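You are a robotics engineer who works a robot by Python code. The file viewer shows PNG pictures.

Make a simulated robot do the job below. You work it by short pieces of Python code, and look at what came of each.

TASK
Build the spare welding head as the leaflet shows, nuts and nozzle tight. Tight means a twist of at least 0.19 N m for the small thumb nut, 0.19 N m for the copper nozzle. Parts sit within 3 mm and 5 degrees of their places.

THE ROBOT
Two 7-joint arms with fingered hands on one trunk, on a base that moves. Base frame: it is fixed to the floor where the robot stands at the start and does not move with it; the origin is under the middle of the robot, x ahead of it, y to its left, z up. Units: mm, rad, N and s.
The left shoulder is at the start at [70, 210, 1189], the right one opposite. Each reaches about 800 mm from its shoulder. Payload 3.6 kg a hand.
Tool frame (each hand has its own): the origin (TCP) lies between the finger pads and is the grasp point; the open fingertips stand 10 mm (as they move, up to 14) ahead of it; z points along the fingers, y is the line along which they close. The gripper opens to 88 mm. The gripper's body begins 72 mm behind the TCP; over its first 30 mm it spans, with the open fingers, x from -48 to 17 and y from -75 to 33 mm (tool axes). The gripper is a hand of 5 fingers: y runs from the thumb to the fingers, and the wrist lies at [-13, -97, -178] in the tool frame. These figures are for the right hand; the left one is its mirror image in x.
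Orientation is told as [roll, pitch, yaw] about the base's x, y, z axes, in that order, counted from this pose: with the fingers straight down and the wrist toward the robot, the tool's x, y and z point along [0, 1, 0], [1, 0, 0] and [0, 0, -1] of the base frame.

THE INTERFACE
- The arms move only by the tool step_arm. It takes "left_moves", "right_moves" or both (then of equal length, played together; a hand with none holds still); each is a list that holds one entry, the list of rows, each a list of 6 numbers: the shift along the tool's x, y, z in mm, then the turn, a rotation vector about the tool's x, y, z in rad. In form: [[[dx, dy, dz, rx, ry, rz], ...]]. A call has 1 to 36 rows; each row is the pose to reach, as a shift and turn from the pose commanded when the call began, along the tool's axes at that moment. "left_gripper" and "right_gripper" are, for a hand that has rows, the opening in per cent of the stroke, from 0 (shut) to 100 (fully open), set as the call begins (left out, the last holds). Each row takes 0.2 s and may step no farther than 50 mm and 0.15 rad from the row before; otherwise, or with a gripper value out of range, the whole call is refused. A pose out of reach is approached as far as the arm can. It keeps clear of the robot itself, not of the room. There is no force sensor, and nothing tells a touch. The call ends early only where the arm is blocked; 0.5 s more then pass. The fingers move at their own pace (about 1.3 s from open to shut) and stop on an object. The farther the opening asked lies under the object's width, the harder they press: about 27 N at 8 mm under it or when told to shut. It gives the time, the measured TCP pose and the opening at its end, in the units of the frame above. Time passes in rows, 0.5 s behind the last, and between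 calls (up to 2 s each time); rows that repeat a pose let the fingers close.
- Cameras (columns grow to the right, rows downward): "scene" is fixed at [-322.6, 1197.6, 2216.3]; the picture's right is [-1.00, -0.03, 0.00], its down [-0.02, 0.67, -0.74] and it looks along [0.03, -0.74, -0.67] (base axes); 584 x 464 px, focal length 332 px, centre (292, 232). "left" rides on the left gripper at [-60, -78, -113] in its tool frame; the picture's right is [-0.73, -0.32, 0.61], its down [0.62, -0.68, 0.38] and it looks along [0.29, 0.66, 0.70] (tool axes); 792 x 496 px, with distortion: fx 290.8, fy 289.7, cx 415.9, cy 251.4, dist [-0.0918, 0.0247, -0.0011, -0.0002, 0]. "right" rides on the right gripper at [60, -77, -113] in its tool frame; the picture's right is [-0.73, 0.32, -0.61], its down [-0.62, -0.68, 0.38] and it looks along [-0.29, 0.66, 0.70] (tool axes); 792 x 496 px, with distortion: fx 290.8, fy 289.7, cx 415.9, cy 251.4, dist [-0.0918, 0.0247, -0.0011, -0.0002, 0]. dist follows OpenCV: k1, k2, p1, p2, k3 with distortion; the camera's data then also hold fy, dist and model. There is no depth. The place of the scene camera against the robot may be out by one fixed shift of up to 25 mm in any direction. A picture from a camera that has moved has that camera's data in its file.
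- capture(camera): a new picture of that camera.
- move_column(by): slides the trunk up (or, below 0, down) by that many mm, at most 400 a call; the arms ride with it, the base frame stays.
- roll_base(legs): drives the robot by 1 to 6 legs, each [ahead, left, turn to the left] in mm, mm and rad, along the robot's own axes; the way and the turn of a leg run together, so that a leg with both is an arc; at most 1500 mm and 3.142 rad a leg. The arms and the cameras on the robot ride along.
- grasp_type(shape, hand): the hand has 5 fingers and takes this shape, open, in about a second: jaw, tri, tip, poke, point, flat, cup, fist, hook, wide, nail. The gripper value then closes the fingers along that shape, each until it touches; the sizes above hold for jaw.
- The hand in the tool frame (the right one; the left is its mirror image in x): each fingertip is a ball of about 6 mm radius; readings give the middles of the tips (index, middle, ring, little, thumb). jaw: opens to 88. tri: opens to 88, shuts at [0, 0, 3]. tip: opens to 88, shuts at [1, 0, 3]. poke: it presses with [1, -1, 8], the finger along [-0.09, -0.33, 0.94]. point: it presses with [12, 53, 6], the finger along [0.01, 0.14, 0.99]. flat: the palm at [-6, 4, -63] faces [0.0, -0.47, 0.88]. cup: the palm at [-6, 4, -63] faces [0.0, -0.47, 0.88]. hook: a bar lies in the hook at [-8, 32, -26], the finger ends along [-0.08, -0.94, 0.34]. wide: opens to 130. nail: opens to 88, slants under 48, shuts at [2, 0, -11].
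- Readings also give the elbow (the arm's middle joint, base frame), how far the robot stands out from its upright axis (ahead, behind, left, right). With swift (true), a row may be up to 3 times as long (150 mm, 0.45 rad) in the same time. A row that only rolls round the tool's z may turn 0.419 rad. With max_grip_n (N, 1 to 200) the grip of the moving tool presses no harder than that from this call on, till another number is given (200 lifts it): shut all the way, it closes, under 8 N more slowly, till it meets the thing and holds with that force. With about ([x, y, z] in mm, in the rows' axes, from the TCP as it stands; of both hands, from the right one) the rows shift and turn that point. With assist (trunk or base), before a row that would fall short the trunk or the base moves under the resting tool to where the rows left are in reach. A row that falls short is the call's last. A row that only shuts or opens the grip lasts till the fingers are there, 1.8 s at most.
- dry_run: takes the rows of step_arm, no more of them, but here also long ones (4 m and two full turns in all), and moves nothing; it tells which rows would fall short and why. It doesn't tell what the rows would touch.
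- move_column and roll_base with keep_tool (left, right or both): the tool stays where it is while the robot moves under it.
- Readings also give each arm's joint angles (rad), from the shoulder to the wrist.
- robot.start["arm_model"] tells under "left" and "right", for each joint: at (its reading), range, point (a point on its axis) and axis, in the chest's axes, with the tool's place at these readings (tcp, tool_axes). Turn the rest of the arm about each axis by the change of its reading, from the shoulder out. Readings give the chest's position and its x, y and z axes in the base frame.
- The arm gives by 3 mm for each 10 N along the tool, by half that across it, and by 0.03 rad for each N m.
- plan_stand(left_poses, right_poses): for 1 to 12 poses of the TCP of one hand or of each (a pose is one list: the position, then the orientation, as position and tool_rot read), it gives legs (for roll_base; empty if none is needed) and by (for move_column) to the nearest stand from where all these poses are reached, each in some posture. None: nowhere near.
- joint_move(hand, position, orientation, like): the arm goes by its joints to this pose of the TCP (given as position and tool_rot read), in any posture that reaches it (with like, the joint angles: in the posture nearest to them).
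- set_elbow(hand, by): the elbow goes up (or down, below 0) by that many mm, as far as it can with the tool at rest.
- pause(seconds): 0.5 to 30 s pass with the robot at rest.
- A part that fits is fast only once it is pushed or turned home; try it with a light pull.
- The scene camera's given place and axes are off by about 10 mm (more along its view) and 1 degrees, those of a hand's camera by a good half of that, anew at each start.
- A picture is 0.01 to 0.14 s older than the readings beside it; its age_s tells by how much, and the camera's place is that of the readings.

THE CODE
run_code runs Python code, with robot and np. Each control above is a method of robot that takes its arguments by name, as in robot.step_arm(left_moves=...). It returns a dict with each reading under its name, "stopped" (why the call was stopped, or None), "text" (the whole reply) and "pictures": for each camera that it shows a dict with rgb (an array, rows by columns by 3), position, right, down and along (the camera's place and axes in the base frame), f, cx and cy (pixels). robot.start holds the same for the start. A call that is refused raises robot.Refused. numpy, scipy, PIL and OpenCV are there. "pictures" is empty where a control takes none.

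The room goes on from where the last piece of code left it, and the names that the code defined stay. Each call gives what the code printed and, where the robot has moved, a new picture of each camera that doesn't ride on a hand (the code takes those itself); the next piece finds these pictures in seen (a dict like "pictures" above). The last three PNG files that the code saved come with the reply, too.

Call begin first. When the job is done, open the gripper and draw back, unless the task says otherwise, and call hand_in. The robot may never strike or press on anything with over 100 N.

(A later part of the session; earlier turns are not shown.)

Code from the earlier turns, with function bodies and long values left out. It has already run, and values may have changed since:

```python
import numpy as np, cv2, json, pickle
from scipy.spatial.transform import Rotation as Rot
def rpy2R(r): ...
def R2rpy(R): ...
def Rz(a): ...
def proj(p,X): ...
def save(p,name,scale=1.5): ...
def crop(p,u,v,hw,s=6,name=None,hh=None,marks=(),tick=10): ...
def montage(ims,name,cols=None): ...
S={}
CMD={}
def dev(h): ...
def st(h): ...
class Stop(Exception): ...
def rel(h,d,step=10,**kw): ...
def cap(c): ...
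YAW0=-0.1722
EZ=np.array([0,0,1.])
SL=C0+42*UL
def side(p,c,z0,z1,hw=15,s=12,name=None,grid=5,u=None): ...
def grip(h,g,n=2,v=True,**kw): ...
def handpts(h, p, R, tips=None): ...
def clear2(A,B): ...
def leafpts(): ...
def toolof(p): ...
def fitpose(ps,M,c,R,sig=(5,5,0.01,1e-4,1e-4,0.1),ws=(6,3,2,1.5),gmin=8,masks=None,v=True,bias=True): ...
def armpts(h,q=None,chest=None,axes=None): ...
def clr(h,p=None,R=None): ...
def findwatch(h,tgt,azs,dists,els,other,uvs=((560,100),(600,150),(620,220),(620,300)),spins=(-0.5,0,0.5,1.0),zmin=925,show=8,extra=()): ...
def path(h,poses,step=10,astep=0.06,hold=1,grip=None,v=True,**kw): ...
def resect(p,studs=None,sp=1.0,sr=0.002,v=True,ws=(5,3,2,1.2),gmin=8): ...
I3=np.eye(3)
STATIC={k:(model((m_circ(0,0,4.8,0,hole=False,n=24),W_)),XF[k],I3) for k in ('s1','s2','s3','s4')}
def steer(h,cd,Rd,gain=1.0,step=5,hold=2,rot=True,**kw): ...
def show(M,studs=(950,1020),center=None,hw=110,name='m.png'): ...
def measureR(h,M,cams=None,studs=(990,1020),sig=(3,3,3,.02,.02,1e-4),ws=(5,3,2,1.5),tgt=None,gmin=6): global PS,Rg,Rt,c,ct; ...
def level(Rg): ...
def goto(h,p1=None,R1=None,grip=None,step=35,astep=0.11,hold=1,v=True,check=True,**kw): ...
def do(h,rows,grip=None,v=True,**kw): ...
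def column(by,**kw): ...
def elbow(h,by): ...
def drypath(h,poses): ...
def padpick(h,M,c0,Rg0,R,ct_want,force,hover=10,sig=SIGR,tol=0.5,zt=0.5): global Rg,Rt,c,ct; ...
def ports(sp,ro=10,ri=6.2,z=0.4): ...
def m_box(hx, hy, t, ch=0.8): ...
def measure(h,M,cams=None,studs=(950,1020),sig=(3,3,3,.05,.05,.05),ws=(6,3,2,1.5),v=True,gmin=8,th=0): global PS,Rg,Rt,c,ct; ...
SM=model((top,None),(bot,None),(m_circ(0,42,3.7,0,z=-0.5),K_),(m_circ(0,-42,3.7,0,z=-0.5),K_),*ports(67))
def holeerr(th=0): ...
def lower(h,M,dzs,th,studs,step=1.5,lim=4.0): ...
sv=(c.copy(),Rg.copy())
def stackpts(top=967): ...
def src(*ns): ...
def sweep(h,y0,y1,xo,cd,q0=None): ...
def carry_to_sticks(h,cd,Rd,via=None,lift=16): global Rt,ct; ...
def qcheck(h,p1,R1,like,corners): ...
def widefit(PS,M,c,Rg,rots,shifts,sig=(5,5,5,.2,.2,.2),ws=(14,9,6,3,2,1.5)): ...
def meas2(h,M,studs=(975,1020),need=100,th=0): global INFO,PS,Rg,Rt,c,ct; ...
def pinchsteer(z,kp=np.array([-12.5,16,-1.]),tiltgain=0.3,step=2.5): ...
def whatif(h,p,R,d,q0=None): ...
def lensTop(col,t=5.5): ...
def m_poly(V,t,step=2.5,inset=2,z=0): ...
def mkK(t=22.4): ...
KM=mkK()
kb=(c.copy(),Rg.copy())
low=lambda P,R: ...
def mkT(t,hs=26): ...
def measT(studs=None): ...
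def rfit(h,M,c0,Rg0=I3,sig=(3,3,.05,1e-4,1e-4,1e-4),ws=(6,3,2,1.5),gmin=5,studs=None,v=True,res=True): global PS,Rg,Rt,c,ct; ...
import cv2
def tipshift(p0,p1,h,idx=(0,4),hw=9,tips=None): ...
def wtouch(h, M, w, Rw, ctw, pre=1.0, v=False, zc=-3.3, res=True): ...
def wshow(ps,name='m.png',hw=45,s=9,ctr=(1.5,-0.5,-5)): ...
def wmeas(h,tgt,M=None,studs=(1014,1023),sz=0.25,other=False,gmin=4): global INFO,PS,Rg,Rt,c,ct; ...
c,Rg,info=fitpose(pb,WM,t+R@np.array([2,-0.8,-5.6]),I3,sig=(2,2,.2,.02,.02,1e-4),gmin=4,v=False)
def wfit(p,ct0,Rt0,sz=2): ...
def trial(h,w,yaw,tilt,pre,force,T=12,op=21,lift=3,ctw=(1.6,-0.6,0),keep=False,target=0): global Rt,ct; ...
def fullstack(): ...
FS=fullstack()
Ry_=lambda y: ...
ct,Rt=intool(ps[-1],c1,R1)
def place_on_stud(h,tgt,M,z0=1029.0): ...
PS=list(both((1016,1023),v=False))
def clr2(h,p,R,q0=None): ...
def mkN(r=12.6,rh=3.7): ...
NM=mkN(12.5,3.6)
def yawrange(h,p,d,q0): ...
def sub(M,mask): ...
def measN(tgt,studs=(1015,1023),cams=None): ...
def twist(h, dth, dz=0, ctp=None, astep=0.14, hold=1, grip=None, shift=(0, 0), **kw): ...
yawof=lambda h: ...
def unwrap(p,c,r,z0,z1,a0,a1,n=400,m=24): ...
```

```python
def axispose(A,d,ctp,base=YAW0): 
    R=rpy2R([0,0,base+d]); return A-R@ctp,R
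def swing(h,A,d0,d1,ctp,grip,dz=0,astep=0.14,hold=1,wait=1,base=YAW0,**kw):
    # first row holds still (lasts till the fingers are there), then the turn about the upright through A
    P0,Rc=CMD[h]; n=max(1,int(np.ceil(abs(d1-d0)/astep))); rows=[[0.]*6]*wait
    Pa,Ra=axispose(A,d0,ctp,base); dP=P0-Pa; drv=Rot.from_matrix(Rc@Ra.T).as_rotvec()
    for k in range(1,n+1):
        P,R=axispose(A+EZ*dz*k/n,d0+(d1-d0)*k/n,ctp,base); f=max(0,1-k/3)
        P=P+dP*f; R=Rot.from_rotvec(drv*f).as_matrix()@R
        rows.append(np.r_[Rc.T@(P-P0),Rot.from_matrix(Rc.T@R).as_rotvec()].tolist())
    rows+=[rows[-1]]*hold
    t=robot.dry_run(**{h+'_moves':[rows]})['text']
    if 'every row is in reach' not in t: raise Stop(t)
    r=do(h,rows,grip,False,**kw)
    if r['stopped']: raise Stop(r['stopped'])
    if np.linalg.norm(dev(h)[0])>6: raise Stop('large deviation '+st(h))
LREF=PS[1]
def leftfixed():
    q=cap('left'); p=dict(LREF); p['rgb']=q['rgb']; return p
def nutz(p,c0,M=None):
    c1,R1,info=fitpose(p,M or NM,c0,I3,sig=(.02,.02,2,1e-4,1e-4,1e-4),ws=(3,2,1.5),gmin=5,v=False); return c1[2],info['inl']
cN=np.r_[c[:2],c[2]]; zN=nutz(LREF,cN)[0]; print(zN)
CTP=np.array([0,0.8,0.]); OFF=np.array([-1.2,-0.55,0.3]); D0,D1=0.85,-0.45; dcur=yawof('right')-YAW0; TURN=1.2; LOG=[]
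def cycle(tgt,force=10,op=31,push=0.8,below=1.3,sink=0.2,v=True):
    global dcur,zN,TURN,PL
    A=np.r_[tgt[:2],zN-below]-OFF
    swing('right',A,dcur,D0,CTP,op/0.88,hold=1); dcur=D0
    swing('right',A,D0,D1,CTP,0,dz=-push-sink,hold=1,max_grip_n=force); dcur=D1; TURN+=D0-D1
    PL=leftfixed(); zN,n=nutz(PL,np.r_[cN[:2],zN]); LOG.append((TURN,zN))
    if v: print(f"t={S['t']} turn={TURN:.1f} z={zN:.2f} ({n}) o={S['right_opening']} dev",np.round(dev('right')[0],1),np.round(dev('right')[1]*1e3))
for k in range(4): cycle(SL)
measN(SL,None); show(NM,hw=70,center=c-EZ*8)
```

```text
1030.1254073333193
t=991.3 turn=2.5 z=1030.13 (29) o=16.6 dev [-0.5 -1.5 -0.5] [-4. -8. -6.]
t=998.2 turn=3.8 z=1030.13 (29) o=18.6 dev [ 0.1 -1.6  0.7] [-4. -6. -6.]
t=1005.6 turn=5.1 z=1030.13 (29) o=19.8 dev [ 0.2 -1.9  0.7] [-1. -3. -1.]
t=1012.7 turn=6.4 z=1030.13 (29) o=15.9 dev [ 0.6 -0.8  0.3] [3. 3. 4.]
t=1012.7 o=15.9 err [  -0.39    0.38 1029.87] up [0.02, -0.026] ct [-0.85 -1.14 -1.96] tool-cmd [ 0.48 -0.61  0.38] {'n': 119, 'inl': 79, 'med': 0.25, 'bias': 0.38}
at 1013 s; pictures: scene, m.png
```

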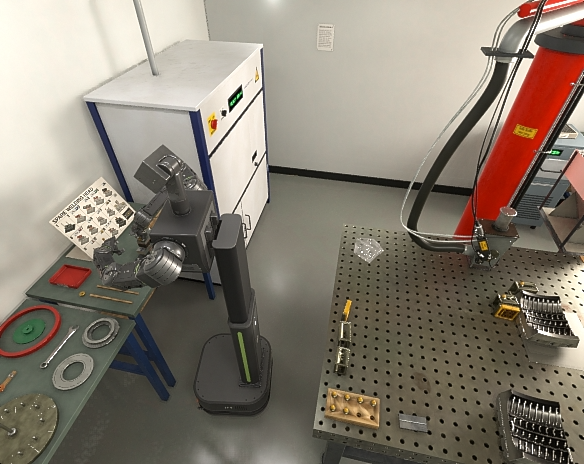

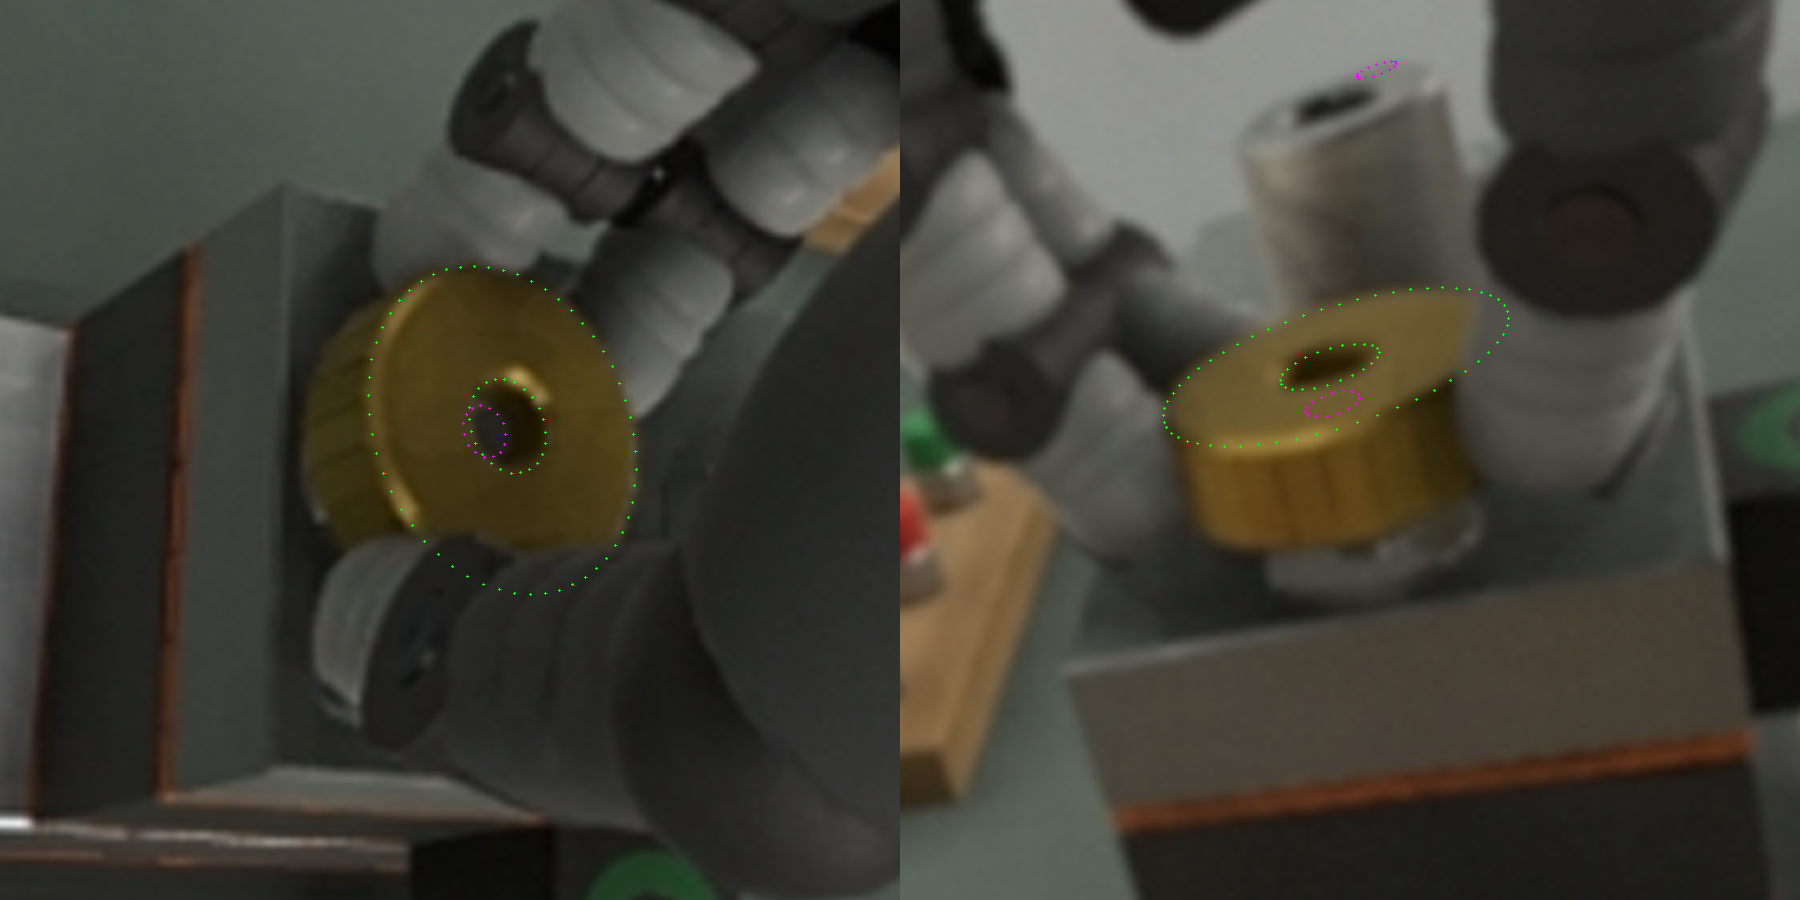

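```python
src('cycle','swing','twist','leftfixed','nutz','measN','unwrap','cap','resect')
print(LOG)
st('right'); st('left')
```

```text
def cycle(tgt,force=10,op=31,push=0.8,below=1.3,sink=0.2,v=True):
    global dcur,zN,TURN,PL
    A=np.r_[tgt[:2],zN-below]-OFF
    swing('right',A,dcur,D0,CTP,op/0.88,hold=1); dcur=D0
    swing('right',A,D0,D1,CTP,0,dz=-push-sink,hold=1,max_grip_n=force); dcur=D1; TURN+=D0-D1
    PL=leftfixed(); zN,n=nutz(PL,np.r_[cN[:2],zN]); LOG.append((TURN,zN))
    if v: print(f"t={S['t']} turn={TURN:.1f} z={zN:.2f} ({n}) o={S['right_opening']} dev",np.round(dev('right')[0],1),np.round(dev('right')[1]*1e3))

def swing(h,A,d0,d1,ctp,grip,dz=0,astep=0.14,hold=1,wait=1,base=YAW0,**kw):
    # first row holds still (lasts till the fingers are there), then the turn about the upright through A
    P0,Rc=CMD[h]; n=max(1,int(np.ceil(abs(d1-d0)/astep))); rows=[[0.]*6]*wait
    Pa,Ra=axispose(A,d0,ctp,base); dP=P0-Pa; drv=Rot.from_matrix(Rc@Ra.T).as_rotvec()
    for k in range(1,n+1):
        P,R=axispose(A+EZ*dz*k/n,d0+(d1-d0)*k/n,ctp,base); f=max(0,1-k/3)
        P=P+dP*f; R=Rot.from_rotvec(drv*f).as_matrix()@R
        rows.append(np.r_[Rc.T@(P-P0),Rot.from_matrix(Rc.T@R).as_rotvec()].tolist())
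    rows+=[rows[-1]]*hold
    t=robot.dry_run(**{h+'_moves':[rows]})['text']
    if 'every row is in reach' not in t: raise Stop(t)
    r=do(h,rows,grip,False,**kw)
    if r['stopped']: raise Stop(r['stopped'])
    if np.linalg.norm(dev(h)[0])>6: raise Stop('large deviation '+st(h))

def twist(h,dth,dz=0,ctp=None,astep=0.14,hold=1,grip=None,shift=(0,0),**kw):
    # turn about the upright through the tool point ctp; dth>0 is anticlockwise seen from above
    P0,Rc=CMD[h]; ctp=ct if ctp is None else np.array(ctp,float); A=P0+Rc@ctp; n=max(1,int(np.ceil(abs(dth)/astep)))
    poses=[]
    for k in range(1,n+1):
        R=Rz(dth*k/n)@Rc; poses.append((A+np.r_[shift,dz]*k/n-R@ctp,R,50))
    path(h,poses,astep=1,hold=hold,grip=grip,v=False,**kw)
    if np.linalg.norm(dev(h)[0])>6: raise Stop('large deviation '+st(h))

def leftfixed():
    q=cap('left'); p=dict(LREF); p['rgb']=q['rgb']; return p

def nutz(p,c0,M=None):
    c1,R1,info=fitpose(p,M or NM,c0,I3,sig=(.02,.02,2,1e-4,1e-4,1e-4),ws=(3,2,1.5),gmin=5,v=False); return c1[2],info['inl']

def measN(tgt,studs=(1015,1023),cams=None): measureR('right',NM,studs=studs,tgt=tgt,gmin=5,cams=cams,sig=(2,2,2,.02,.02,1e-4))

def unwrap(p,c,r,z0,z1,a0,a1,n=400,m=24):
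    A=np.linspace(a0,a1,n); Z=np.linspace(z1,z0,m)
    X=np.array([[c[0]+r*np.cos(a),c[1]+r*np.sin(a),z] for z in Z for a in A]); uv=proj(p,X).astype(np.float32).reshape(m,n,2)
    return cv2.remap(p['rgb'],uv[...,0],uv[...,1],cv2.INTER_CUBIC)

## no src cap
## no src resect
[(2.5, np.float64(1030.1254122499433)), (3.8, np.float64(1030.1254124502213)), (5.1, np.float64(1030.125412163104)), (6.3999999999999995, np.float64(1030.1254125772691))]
at 1013 s; pictures: none, as the robot has not moved
```

```python
print({k:(type(v).__name__, getattr(v,'shape',None)) for k,v in LREF.items()})
import inspect
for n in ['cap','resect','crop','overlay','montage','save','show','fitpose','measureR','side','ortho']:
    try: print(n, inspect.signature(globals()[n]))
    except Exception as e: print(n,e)
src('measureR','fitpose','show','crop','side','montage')
print(st('right')); print(st('left')); print(cN,zN,CTP,OFF,dcur)
```

```text
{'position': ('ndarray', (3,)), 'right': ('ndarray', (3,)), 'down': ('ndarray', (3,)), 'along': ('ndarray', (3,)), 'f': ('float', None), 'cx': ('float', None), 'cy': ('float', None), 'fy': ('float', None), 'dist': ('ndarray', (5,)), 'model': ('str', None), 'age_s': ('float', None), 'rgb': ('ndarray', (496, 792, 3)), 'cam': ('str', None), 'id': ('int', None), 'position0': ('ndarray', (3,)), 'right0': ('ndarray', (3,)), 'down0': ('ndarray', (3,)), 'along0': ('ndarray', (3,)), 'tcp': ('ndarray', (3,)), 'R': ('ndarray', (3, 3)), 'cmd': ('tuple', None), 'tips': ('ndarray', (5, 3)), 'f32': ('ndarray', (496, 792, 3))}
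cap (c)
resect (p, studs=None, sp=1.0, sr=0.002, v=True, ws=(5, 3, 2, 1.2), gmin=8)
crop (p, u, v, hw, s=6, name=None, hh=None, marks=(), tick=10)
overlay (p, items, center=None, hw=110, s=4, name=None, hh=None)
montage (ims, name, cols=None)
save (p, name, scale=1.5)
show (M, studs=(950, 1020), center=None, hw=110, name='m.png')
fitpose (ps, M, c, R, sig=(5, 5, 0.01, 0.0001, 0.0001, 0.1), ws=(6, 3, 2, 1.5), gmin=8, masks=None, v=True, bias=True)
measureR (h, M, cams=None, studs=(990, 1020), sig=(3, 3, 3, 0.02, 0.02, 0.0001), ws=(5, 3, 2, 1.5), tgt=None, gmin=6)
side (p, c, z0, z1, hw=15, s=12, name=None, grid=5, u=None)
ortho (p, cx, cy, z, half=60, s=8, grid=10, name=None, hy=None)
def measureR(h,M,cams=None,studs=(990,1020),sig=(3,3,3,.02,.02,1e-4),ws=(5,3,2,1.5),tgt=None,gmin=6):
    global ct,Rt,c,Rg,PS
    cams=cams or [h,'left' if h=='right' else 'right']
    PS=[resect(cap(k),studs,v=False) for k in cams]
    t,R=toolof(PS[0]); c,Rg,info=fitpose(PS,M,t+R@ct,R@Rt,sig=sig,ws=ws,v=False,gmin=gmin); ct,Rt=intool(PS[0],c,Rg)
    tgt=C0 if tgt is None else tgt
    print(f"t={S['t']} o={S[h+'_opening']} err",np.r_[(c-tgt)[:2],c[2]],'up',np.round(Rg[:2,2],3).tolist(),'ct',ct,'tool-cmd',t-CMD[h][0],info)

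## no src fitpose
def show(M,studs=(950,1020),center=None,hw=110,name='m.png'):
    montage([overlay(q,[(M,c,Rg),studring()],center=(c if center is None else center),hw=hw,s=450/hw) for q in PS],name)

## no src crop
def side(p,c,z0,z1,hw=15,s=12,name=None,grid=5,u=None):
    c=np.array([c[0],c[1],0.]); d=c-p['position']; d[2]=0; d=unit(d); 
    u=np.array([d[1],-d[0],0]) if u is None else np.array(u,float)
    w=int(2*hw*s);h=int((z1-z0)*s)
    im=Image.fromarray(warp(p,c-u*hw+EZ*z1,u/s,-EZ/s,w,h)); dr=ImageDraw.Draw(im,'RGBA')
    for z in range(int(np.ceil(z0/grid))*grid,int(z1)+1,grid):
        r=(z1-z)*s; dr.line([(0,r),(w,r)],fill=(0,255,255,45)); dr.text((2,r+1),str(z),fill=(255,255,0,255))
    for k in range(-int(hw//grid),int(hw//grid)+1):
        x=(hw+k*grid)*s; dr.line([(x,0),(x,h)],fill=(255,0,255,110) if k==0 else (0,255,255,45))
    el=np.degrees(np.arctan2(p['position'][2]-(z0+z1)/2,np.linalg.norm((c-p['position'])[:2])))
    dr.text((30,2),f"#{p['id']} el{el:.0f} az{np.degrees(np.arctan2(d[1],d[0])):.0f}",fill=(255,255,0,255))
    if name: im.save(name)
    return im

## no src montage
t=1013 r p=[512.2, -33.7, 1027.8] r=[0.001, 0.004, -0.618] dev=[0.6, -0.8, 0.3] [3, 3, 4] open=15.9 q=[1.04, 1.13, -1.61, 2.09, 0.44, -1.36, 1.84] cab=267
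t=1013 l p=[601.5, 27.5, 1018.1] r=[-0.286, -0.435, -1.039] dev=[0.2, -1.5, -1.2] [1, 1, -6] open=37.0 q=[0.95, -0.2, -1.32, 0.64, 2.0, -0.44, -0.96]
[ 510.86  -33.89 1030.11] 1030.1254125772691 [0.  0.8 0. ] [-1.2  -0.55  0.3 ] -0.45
at 1013 s; pictures: none, as the robot has not moved
```

```python
def leftfixed():
    q=cap('left'); p=dict(LREF); p['rgb']=q['rgb']; p.pop('f32',None); p['id']=q['id']; return p
PL=leftfixed(); print(nutz(PL,np.r_[cN[:2],zN]), nutz(LREF,cN))
PR=resect(cap('right'),(1015,1023))
montage([side(LREF,SL,1005,1040,hw=22,s=11),side(PL,SL,1005,1040,hw=22,s=11),side(PR,SL,1005,1040,hw=22,s=11)],'a.png')
save(PL,'b.png'); save(PR,'c.png')
```

```text
(np.float64(1029.8407184565572), 24) (np.float64(1030.1254073333193), 29)
 resect right [0.96 0.02 0.99] [2.33 2.36 1.82] {'n': 291, 'inl': 216, 'med': 0.26, 'bias': 0.17}
at 1013 s; pictures: a.png, b.png, c.png
```

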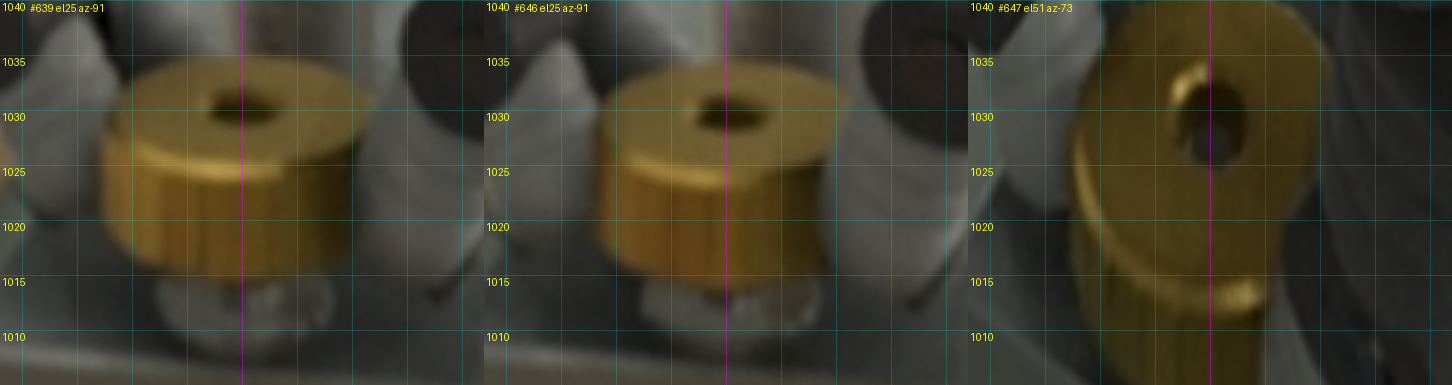

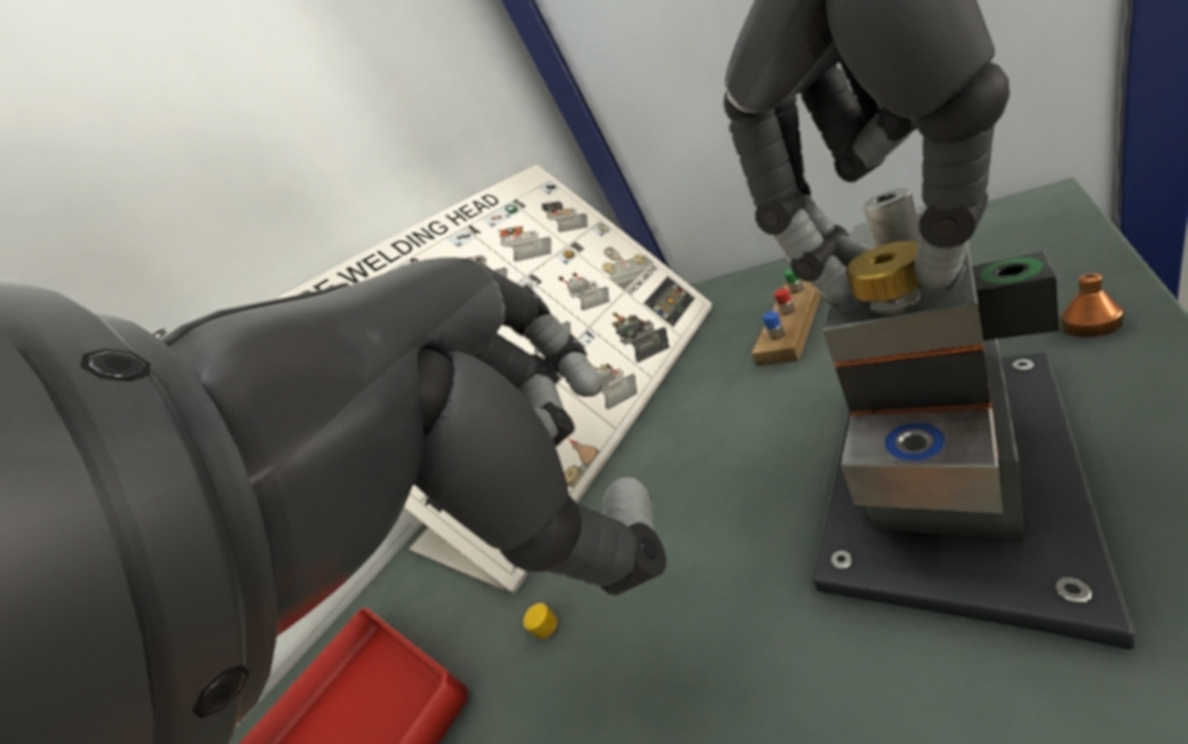

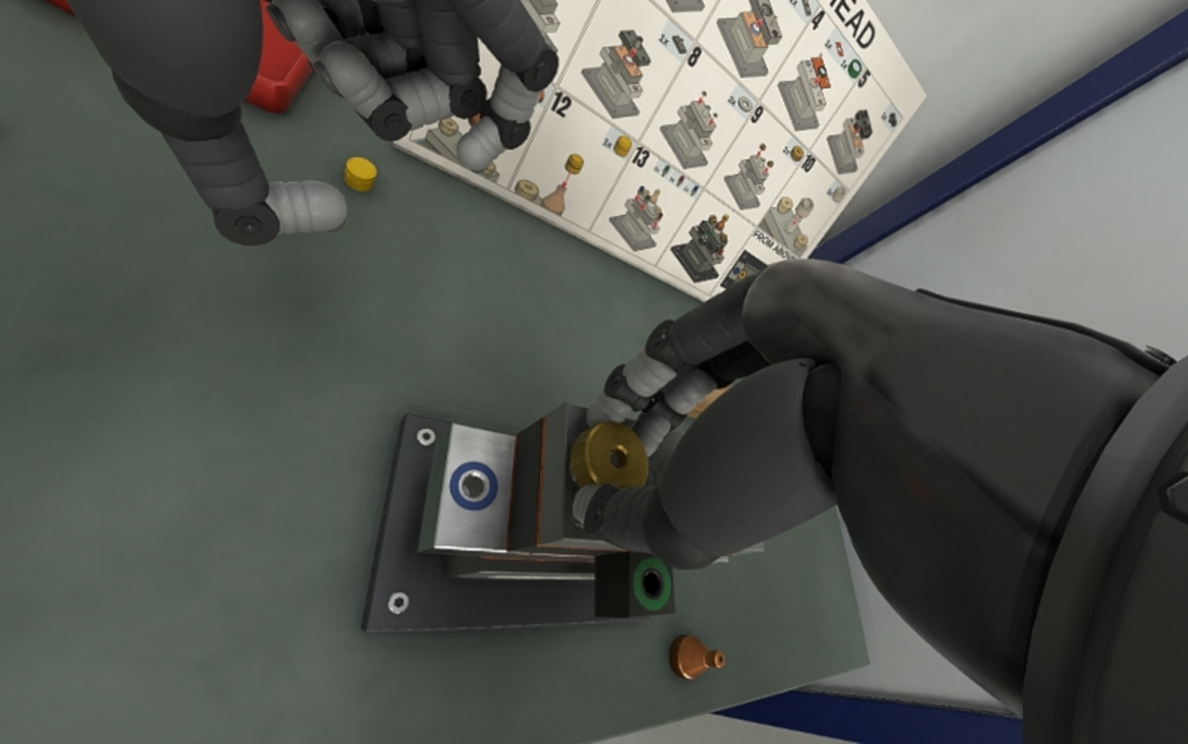

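```python
zN=1029.84; LOG=[(TURN,zN)]; HIST=[PL]
for i in range(5):
    cycle(SL); HIST.append(PL)
montage([side(p,SL,1005,1040,hw=18,s=10) for p in HIST],'a.png',cols=3)
```

```text
t=1019.5 turn=7.7 z=1029.79 (26) o=18.7 dev [-1.9  0.1 -0.4] [ 3. -3. -5.]
t=1026.4 turn=9.0 z=1029.56 (28) o=18.7 dev [-0.2 -0.3  0.1] [ 1. -4.  6.]
t=1033.5 turn=10.3 z=1029.22 (27) o=18.4 dev [ 0.6 -0.5  0.1] [-0. -4.  1.]
t=1040.4 turn=11.6 z=1029.10 (26) o=17.1 dev [-0.9 -1.6  0.4] [-3. -1.  1.]
t=1047.6 turn=12.9 z=1028.82 (27) o=17.4 dev [ 0.4 -1.3  1. ] [-3. -1.  0.]
at 1048 s; pictures: scene, a.png
```

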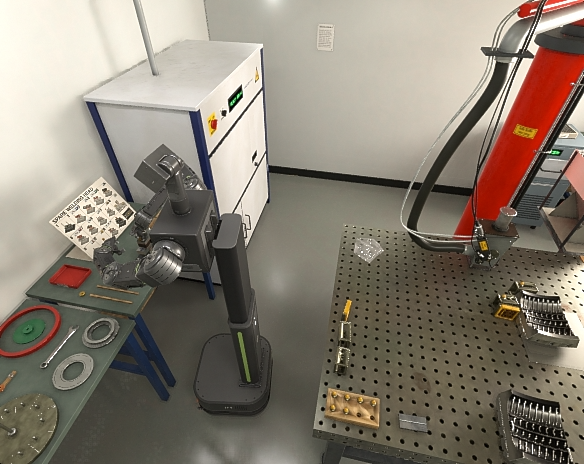

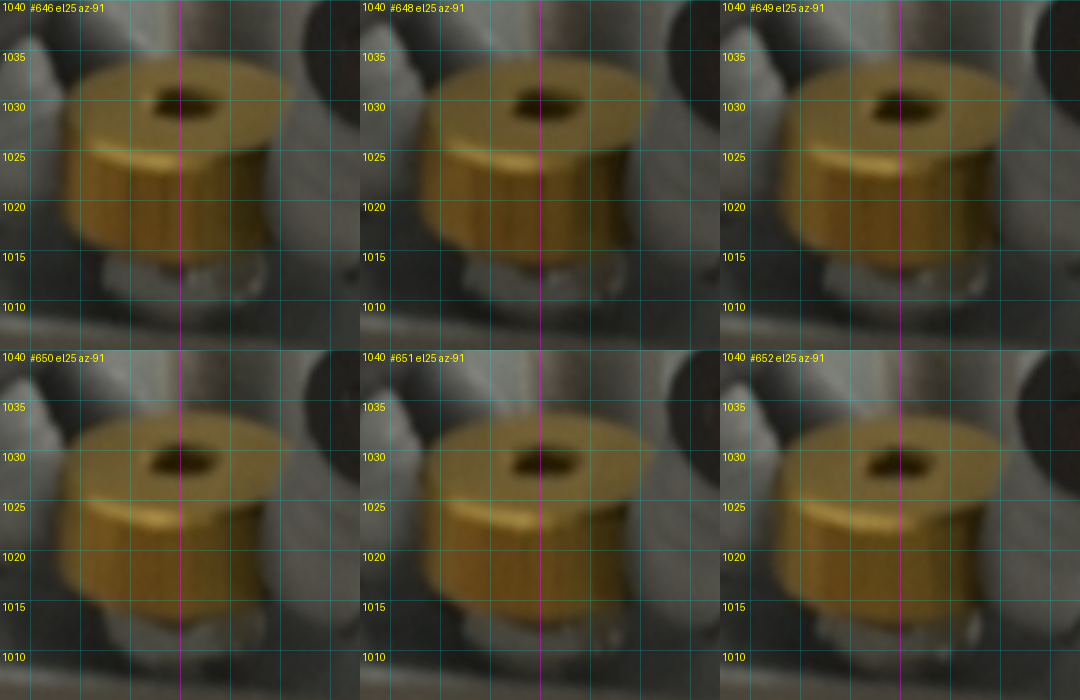

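```python
for i in range(10):
    cycle(SL); HIST.append(PL)
montage([side(p,SL,1005,1040,hw=18,s=10) for p in HIST[-6:]],'a.png',cols=3)
```

```text
t=1054.4 turn=14.2 z=1028.83 (30) o=18.0 dev [-0.4 -0.9  0.1] [-0. -4. -2.]
t=1061.3 turn=15.5 z=1028.68 (29) o=17.7 dev [-0.1 -0.9  0.5] [-2. -7.  3.]
t=1068.0 turn=16.8 z=1027.99 (31) o=18.7 dev [-1.  -1.2 -0.8] [ 3. -8.  1.]
t=1074.9 turn=18.1 z=1027.85 (34) o=17.9 dev [-0.6 -0.3  1.3] [-0. -9.  1.]
t=1081.7 turn=19.4 z=1028.11 (24) o=18.7 dev [ 0.4 -0.2 -0.2] [ 0. -1.  0.]
t=1088.8 turn=20.7 z=1027.46 (31) o=18.6 dev [-0.3 -1.4  0.6] [-0. -6.  5.]
t=1095.5 turn=22.0 z=1027.12 (31) o=18.4 dev [-1.1 -1.4 -0.6] [-0.  1.  0.]
t=1102.6 turn=23.3 z=1027.54 (26) o=18.9 dev [ 0.4 -0.8  1.7] [-0. -6. -3.]
t=1109.5 turn=24.6 z=1027.47 (28) o=16.2 dev [-2.3  0.2  0.2] [ 4. -5.  3.]
t=1116.6 turn=25.9 z=1027.22 (23) o=8.7 dev [-1.1 -1.5 -0.4] [-0. -6.  1.]
at 1117 s; pictures: scene, a.png
```

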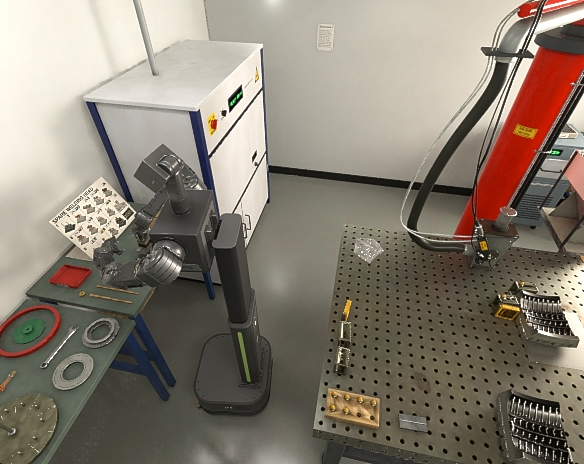

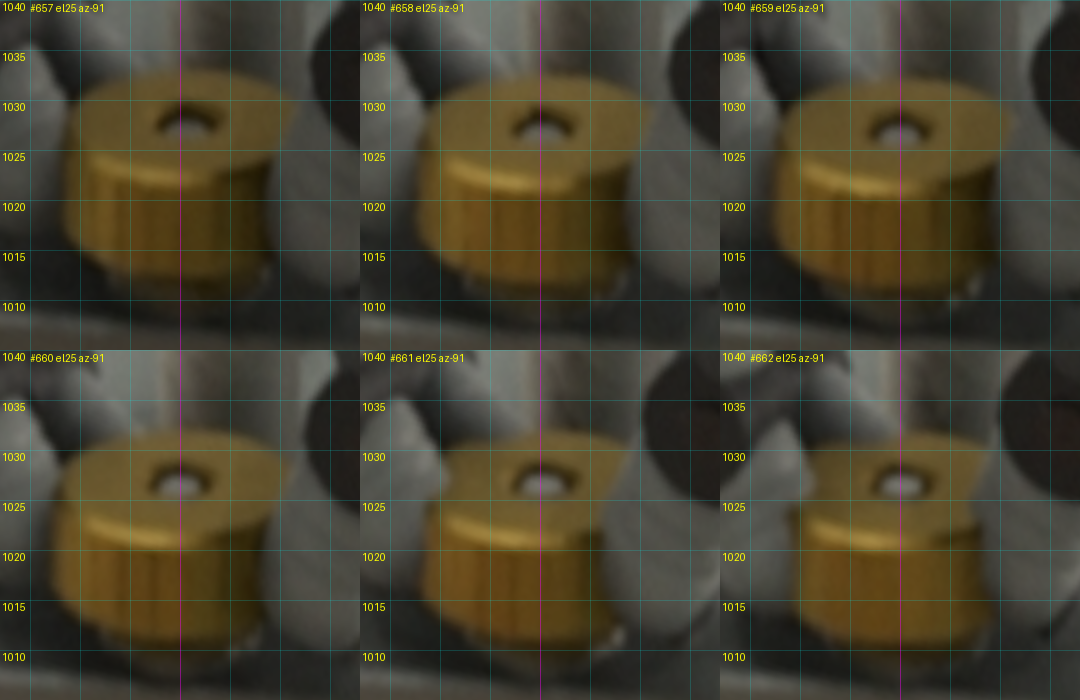

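```python
PR=resect(cap('right'),(1015,1023)); PL2=resect(cap('left'),(1015,1023))
u=proj(PR,np.array([[SL[0],SL[1],1022]]))[0]; u2=proj(PL2,np.array([[SL[0],SL[1],1022]]))[0]
montage([crop(PR,u[0],u[1],60,s=6),crop(PL2,u2[0],u2[1],60,s=6)],'a.png')
print(PR['tips'], PR['tcp']); t,R=toolof(PR); print(t, (PR['tips']-PR['tcp'])@PR['R'])
print({k:v for k,v in S.items() if 'tip' in k or 'finger' in k})
```

```text
resect right [ 0.59 -0.06  0.05] [-0.69  1.57  1.  ] {'n': 302, 'inl': 211, 'med': 0.34, 'bias': 0.16}
 resect left [0.72 0.77 0.53] [-1.39  2.58 -0.18] {'n': 425, 'inl': 241, 'med': 0.41, 'bias': 0.18}
[[  8.6   8.6   4.6]
 [ -7.9   9.    3.1]
 [-20.9  -3.5 -54.9]
 [-30.3  -4.5 -58.6]
 [ -1.7 -13.1   1.5]] [ 510.5  -34.4 1024.5]
[ 511.18  -33.53 1025.22] [[-260.11 -438.31 1016.95]
 [-269.39 -451.97 1018.35]
 [-287.29 -455.56 1076.28]
 [-293.59 -462.64 1079.92]
 [-283.76 -434.07 1020.  ]]
{'left_fingertips': [[-1.5, 24.6, -10.4], [6.8, -3.6, -39.9], [21.3, -5.3, -46.9], [29.9, -6.7, -51.7], [-0.6, -25.5, -10.5]], 'right_fingertips': [[8.6, 8.6, 4.6], [-7.9, 9.0, 3.1], [-20.9, -3.5, -54.9], [-30.3, -4.5, -58.6], [-1.7, -13.1, 1.5]]}
at 1117 s; pictures: a.png
```

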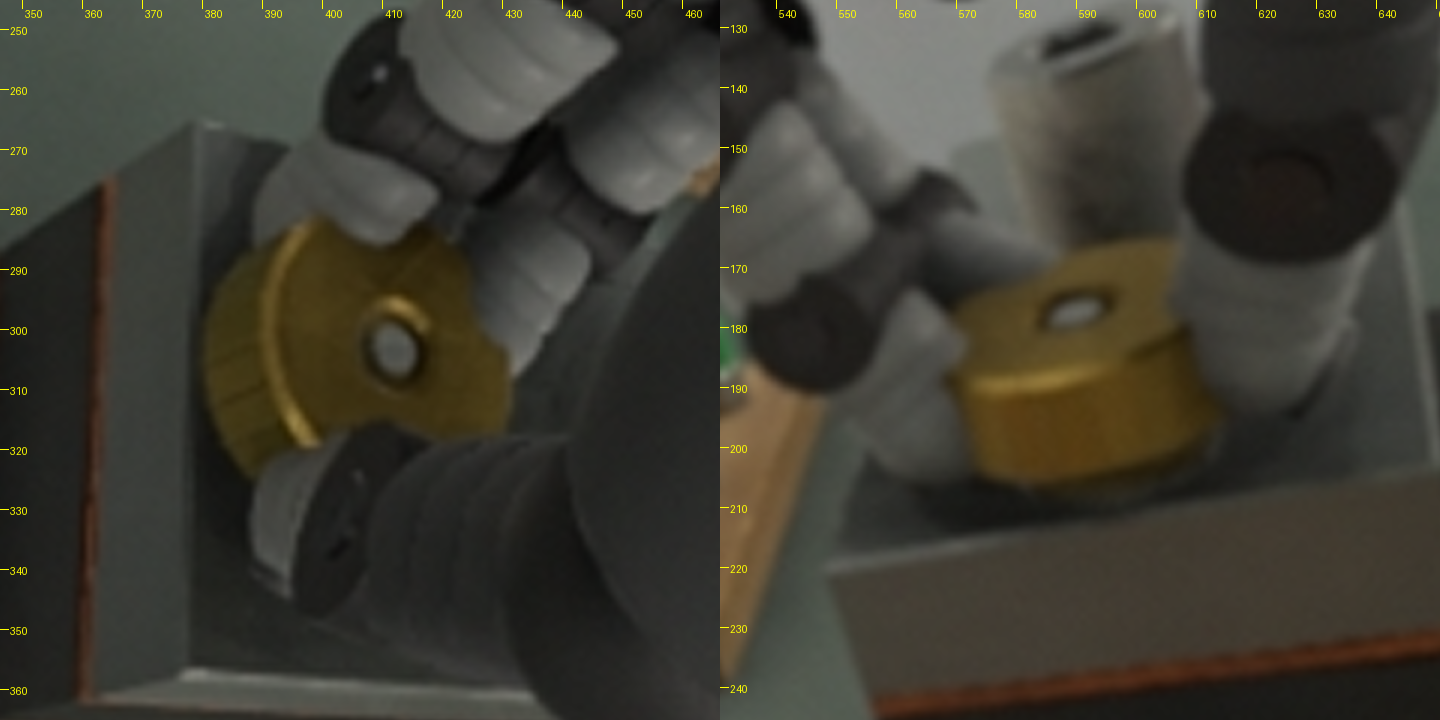

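```python
grip('right',36/0.88,1)
print(st('right'), S['right_fingertips'])
rel('right',[0,0,25],step=10)
PR=resect(cap('right'),(1015,1023)); PL2=resect(cap('left'),(1015,1023))
montage([side(PL2,SL,1000,1042,hw=22,s=14),side(PR,SL,1000,1042,hw=22,s=14)],'a.png')
print([ (len(x) if hasattr(x,'__len__') else x) for x in NM])
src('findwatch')
```

```text
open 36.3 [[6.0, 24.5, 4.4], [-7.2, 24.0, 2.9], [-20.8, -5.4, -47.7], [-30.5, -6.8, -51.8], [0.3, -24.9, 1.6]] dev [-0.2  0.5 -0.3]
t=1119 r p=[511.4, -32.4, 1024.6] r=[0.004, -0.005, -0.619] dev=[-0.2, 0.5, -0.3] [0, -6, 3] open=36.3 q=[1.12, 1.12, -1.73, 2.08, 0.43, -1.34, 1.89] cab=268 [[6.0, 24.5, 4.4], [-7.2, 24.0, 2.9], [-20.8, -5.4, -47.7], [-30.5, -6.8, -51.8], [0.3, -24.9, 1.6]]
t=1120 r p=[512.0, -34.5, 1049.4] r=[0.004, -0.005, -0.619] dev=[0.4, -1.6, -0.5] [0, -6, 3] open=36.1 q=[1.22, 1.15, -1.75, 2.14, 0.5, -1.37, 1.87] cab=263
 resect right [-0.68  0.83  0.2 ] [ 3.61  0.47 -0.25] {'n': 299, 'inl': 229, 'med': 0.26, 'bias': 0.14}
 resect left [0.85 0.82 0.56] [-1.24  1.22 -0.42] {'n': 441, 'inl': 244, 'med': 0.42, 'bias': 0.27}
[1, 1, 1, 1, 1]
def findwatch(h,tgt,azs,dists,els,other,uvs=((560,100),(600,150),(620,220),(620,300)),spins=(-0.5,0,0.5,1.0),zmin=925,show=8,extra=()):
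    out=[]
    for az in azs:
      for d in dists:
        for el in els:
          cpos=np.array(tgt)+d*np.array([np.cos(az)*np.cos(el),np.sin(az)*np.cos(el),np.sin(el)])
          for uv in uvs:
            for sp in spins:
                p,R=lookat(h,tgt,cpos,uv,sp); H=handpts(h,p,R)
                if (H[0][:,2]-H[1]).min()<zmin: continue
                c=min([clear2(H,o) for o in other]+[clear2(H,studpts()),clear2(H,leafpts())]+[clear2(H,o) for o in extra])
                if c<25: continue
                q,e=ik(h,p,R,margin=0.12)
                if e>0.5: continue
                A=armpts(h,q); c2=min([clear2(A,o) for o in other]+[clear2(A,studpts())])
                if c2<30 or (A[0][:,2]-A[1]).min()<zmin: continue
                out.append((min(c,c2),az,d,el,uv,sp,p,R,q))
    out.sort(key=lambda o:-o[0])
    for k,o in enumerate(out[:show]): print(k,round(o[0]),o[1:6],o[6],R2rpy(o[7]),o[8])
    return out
at 1120 s; pictures: scene, a.png
```

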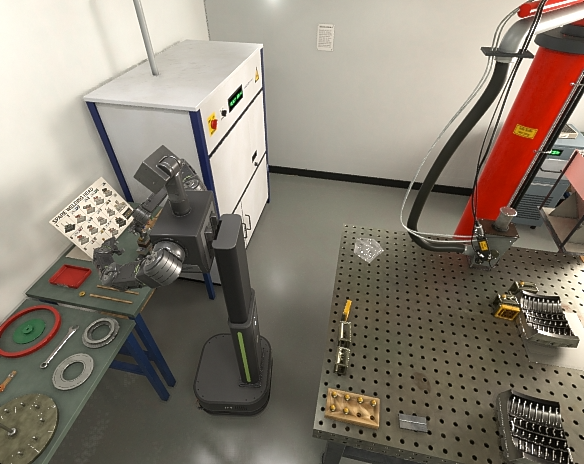

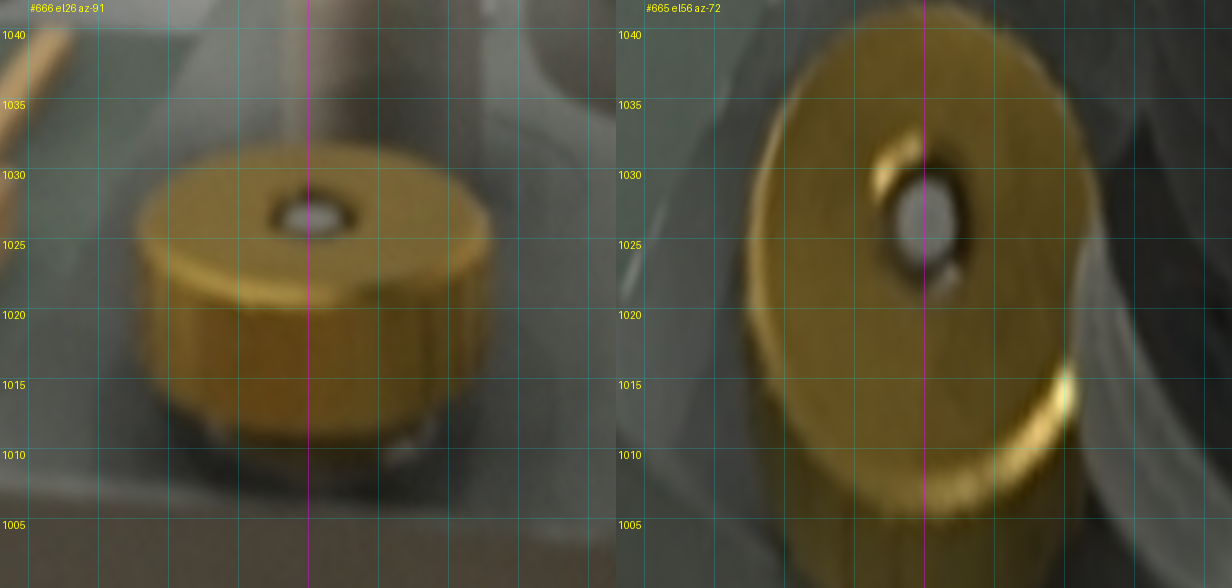

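```python
print(PL2['position'])
P,R=CMD['left']
for dz in (0,-30,-50,-60,-70):
    H=handpts('left',P+EZ*dz,R); print(dz,(H[0][:,2]-H[1]).min(), clear2(H,FS) if isinstance(FS,tuple) else None, clear2(H,leafpts()))
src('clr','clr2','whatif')
```

```text
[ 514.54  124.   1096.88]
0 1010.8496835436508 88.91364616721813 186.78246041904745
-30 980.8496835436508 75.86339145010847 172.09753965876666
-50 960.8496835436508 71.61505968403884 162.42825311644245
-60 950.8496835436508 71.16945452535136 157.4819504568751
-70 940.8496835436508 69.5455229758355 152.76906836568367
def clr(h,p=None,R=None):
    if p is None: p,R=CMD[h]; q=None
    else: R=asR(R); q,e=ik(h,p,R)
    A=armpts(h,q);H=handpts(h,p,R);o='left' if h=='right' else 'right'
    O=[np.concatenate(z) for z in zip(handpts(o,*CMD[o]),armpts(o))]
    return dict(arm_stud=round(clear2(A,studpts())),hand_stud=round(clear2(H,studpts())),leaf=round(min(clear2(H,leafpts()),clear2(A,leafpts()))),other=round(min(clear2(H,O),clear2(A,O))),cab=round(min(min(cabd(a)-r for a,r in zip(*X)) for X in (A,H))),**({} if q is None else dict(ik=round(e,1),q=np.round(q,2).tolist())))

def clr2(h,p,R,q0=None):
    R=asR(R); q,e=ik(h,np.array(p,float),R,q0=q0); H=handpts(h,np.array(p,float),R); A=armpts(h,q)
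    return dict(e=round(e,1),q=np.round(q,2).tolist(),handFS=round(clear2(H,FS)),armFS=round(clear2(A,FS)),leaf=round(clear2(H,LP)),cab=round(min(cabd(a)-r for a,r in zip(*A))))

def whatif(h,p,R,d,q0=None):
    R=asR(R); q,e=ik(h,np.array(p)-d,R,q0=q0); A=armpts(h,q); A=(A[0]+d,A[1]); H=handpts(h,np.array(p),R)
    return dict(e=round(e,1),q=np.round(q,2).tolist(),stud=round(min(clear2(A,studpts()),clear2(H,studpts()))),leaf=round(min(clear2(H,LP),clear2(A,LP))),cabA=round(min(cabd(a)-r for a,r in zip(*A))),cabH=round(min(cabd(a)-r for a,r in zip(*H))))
at 1120 s; pictures: none, as the robot has not moved
```

```python
WLOW=(CMD['left'][0]+np.array([0,-25,-68.]),CMD['left'][1].copy())
H=handpts('left',*WLOW); print(clear2(H,FS), clr('left',*WLOW))
goto('left',WLOW[0],WLOW[1],step=20,hold=2)
PL2=resect(cap('left'),(1015,1023))
side(PL2,SL,1000,1042,hw=26,s=16,name='a.png'); save(PL2,'b.png')
```

```text
55.28652464994627 {'arm_stud': 124, 'hand_stud': 90, 'leaf': 150, 'other': 75, 'cab': 506, 'ik': 27.7, 'q': [0.92, -0.36, -1.57, 0.32, 2.68, -0.38, -1.51]}
Traceback (most recent call last):
  File "code215", line 3, in <module>
    goto('left',WLOW[0],WLOW[1],step=20,hold=2)
    ~~~~^^^^^^^^^^^^^^^^^^^^^^^^^^^^^^^^^^^^^^^
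  File "code81", line 10, in goto
    if 'every row is in reach' not in t: raise Stop(t.split('\n')[0])
                                         ^^^^^^^^^^^^^^^^^^^^^^^^^^^^
Stop: left hand would fall short: row 2, 3, 4 (row 2: the arm is stretched; short by 18.0 mm and 0.0 rad; the last pose is in reach with the trunk moved by -200.0 mm; with assist the robot looks for a place from which the rows are in reach)
at 1120 s; pictures: scene
```

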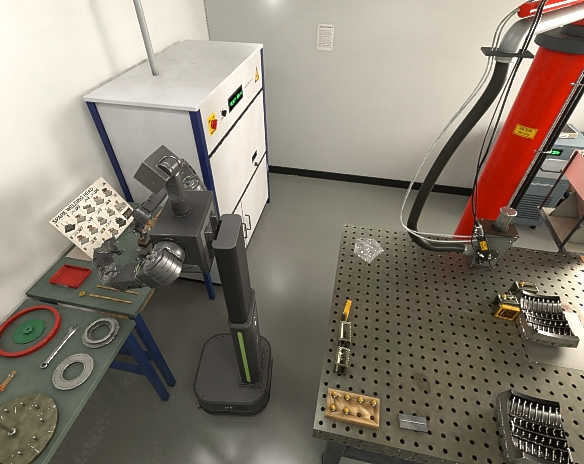

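```python
other=[FS]+[handpts('right',*axispose(np.r_[SL[:2],1025.],d,CTP,YAW0)) for d in (-0.45,0.2,0.85)]+[armpts('right')]
W=findwatch('left',np.r_[SL[:2],1015],azs=(1.6,1.9,2.2,2.5),dists=(125,150),els=(0.03,0.15),other=other,uvs=((560,100),(600,150),(620,220),(620,300),(520,90)),spins=(-0.5,0,0.5,1.0),show=12)
print(st('left'))
```

```text
0 61 (2.2, 150, 0.15, (600, 150), 0) [557.58  57.87 976.13] [-0.43 -0.6  -0.27] [ 0.46 -0.07 -1.18  1.15  2.23  0.47 -1.37]
1 61 (2.5, 150, 0.15, (600, 150), 0) [528.37  67.52 976.13] [-0.43 -0.6   0.03] [ 0.27 -0.17 -1.11  1.2   2.01  0.78 -1.33]
2 60 (2.5, 150, 0.15, (560, 100), 0) [521.93  68.13 963.57] [-0.26 -0.49 -0.12] [ 0.38 -0.13 -1.22  1.24  2.36  0.88 -1.58]
3 59 (2.5, 150, 0.03, (560, 100), 0) [527.16  64.22 957.67] [-0.34 -0.59 -0.08] [ 0.32 -0.16 -1.17  1.14  2.07  0.76 -1.37]
4 59 (2.2, 150, 0.03, (600, 150), 0) [560.52  53.83 970.8 ] [-0.52 -0.69 -0.21] [ 0.4  -0.13 -1.09  1.02  1.66  0.38 -0.89]
5 58 (2.2, 150, 0.03, (560, 100), 0) [555.45  55.08 957.67] [-0.34 -0.59 -0.38] [ 0.52 -0.07 -1.27  1.07  2.26  0.44 -1.36]
6 58 (2.2, 150, 0.15, (620, 220), 0) [563.66  50.61 997.03] [-0.62 -0.74 -0.13] [ 0.39 -0.12 -1.08  1.07  1.56  0.4  -0.77]
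7 58 (1.9, 150, 0.15, (600, 150), 0) [582.64  40.02 976.13] [-0.43 -0.6  -0.57] [ 0.61 -0.12 -1.16  0.89  1.91  0.03 -1.01]
8 57 (2.5, 150, 0.15, (620, 220), 0) [536.32  62.38 997.03] [-0.62 -0.74  0.17] [ 0.26 -0.19 -1.11  1.12  1.65  0.77 -0.96]
9 57 (1.9, 150, 0.15, (620, 220), 0) [586.3   31.28 997.03] [-0.62 -0.74 -0.43] [ 0.44 -0.28 -0.66  0.79  2.37 -0.3  -1.9 ]
10 56 (2.5, 150, 0.03, (600, 150), 0) [532.37  64.53 970.8 ] [-0.52 -0.69  0.09] [ 0.28 -0.19 -1.14  1.07  1.75  0.77 -1.03]
11 55 (2.2, 150, 0.03, (620, 220), 0) [565.09  48.65 992.68] [-0.75 -0.82 -0.04] [ 0.4  -0.17 -1.08  0.91  1.1   0.51 -0.28]
t=1120 l p=[601.9, 29.6, 1020.1] r=[-0.286, -0.435, -1.039] dev=[0.6, 0.6, 0.8] [1, 1, -6] open=37.0 q=[0.96, -0.19, -1.34, 0.65, 2.01, -0.44, -0.95]
at 1120 s; pictures: none, as the robot has not moved
```

```python
WLOW=(W[4][6],W[4][7])
goto('left',WLOW[0],WLOW[1],step=20,hold=2)
PL2=resect(cap('left'),(1015,1023))
side(PL2,SL,1000,1042,hw=26,s=16,name='a.png'); save(PL2,'b.png')
```

```text
t=1122 l p=[560.0, 54.6, 971.6] r=[-0.519, -0.69, -0.213] dev=[-0.5, 0.8, 0.8] [3, 1, -4] open=37.0 q=[0.66, -0.06, -1.59, 1.02, 2.03, 0.66, -0.72]
 resect left [ 0.03 -0.16 -0.59] [-2.56  0.22  3.56] {'n': 354, 'inl': 166, 'med': 0.56, 'bias': 0.27}
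at 1122 s; pictures: scene, a.png, b.png
```

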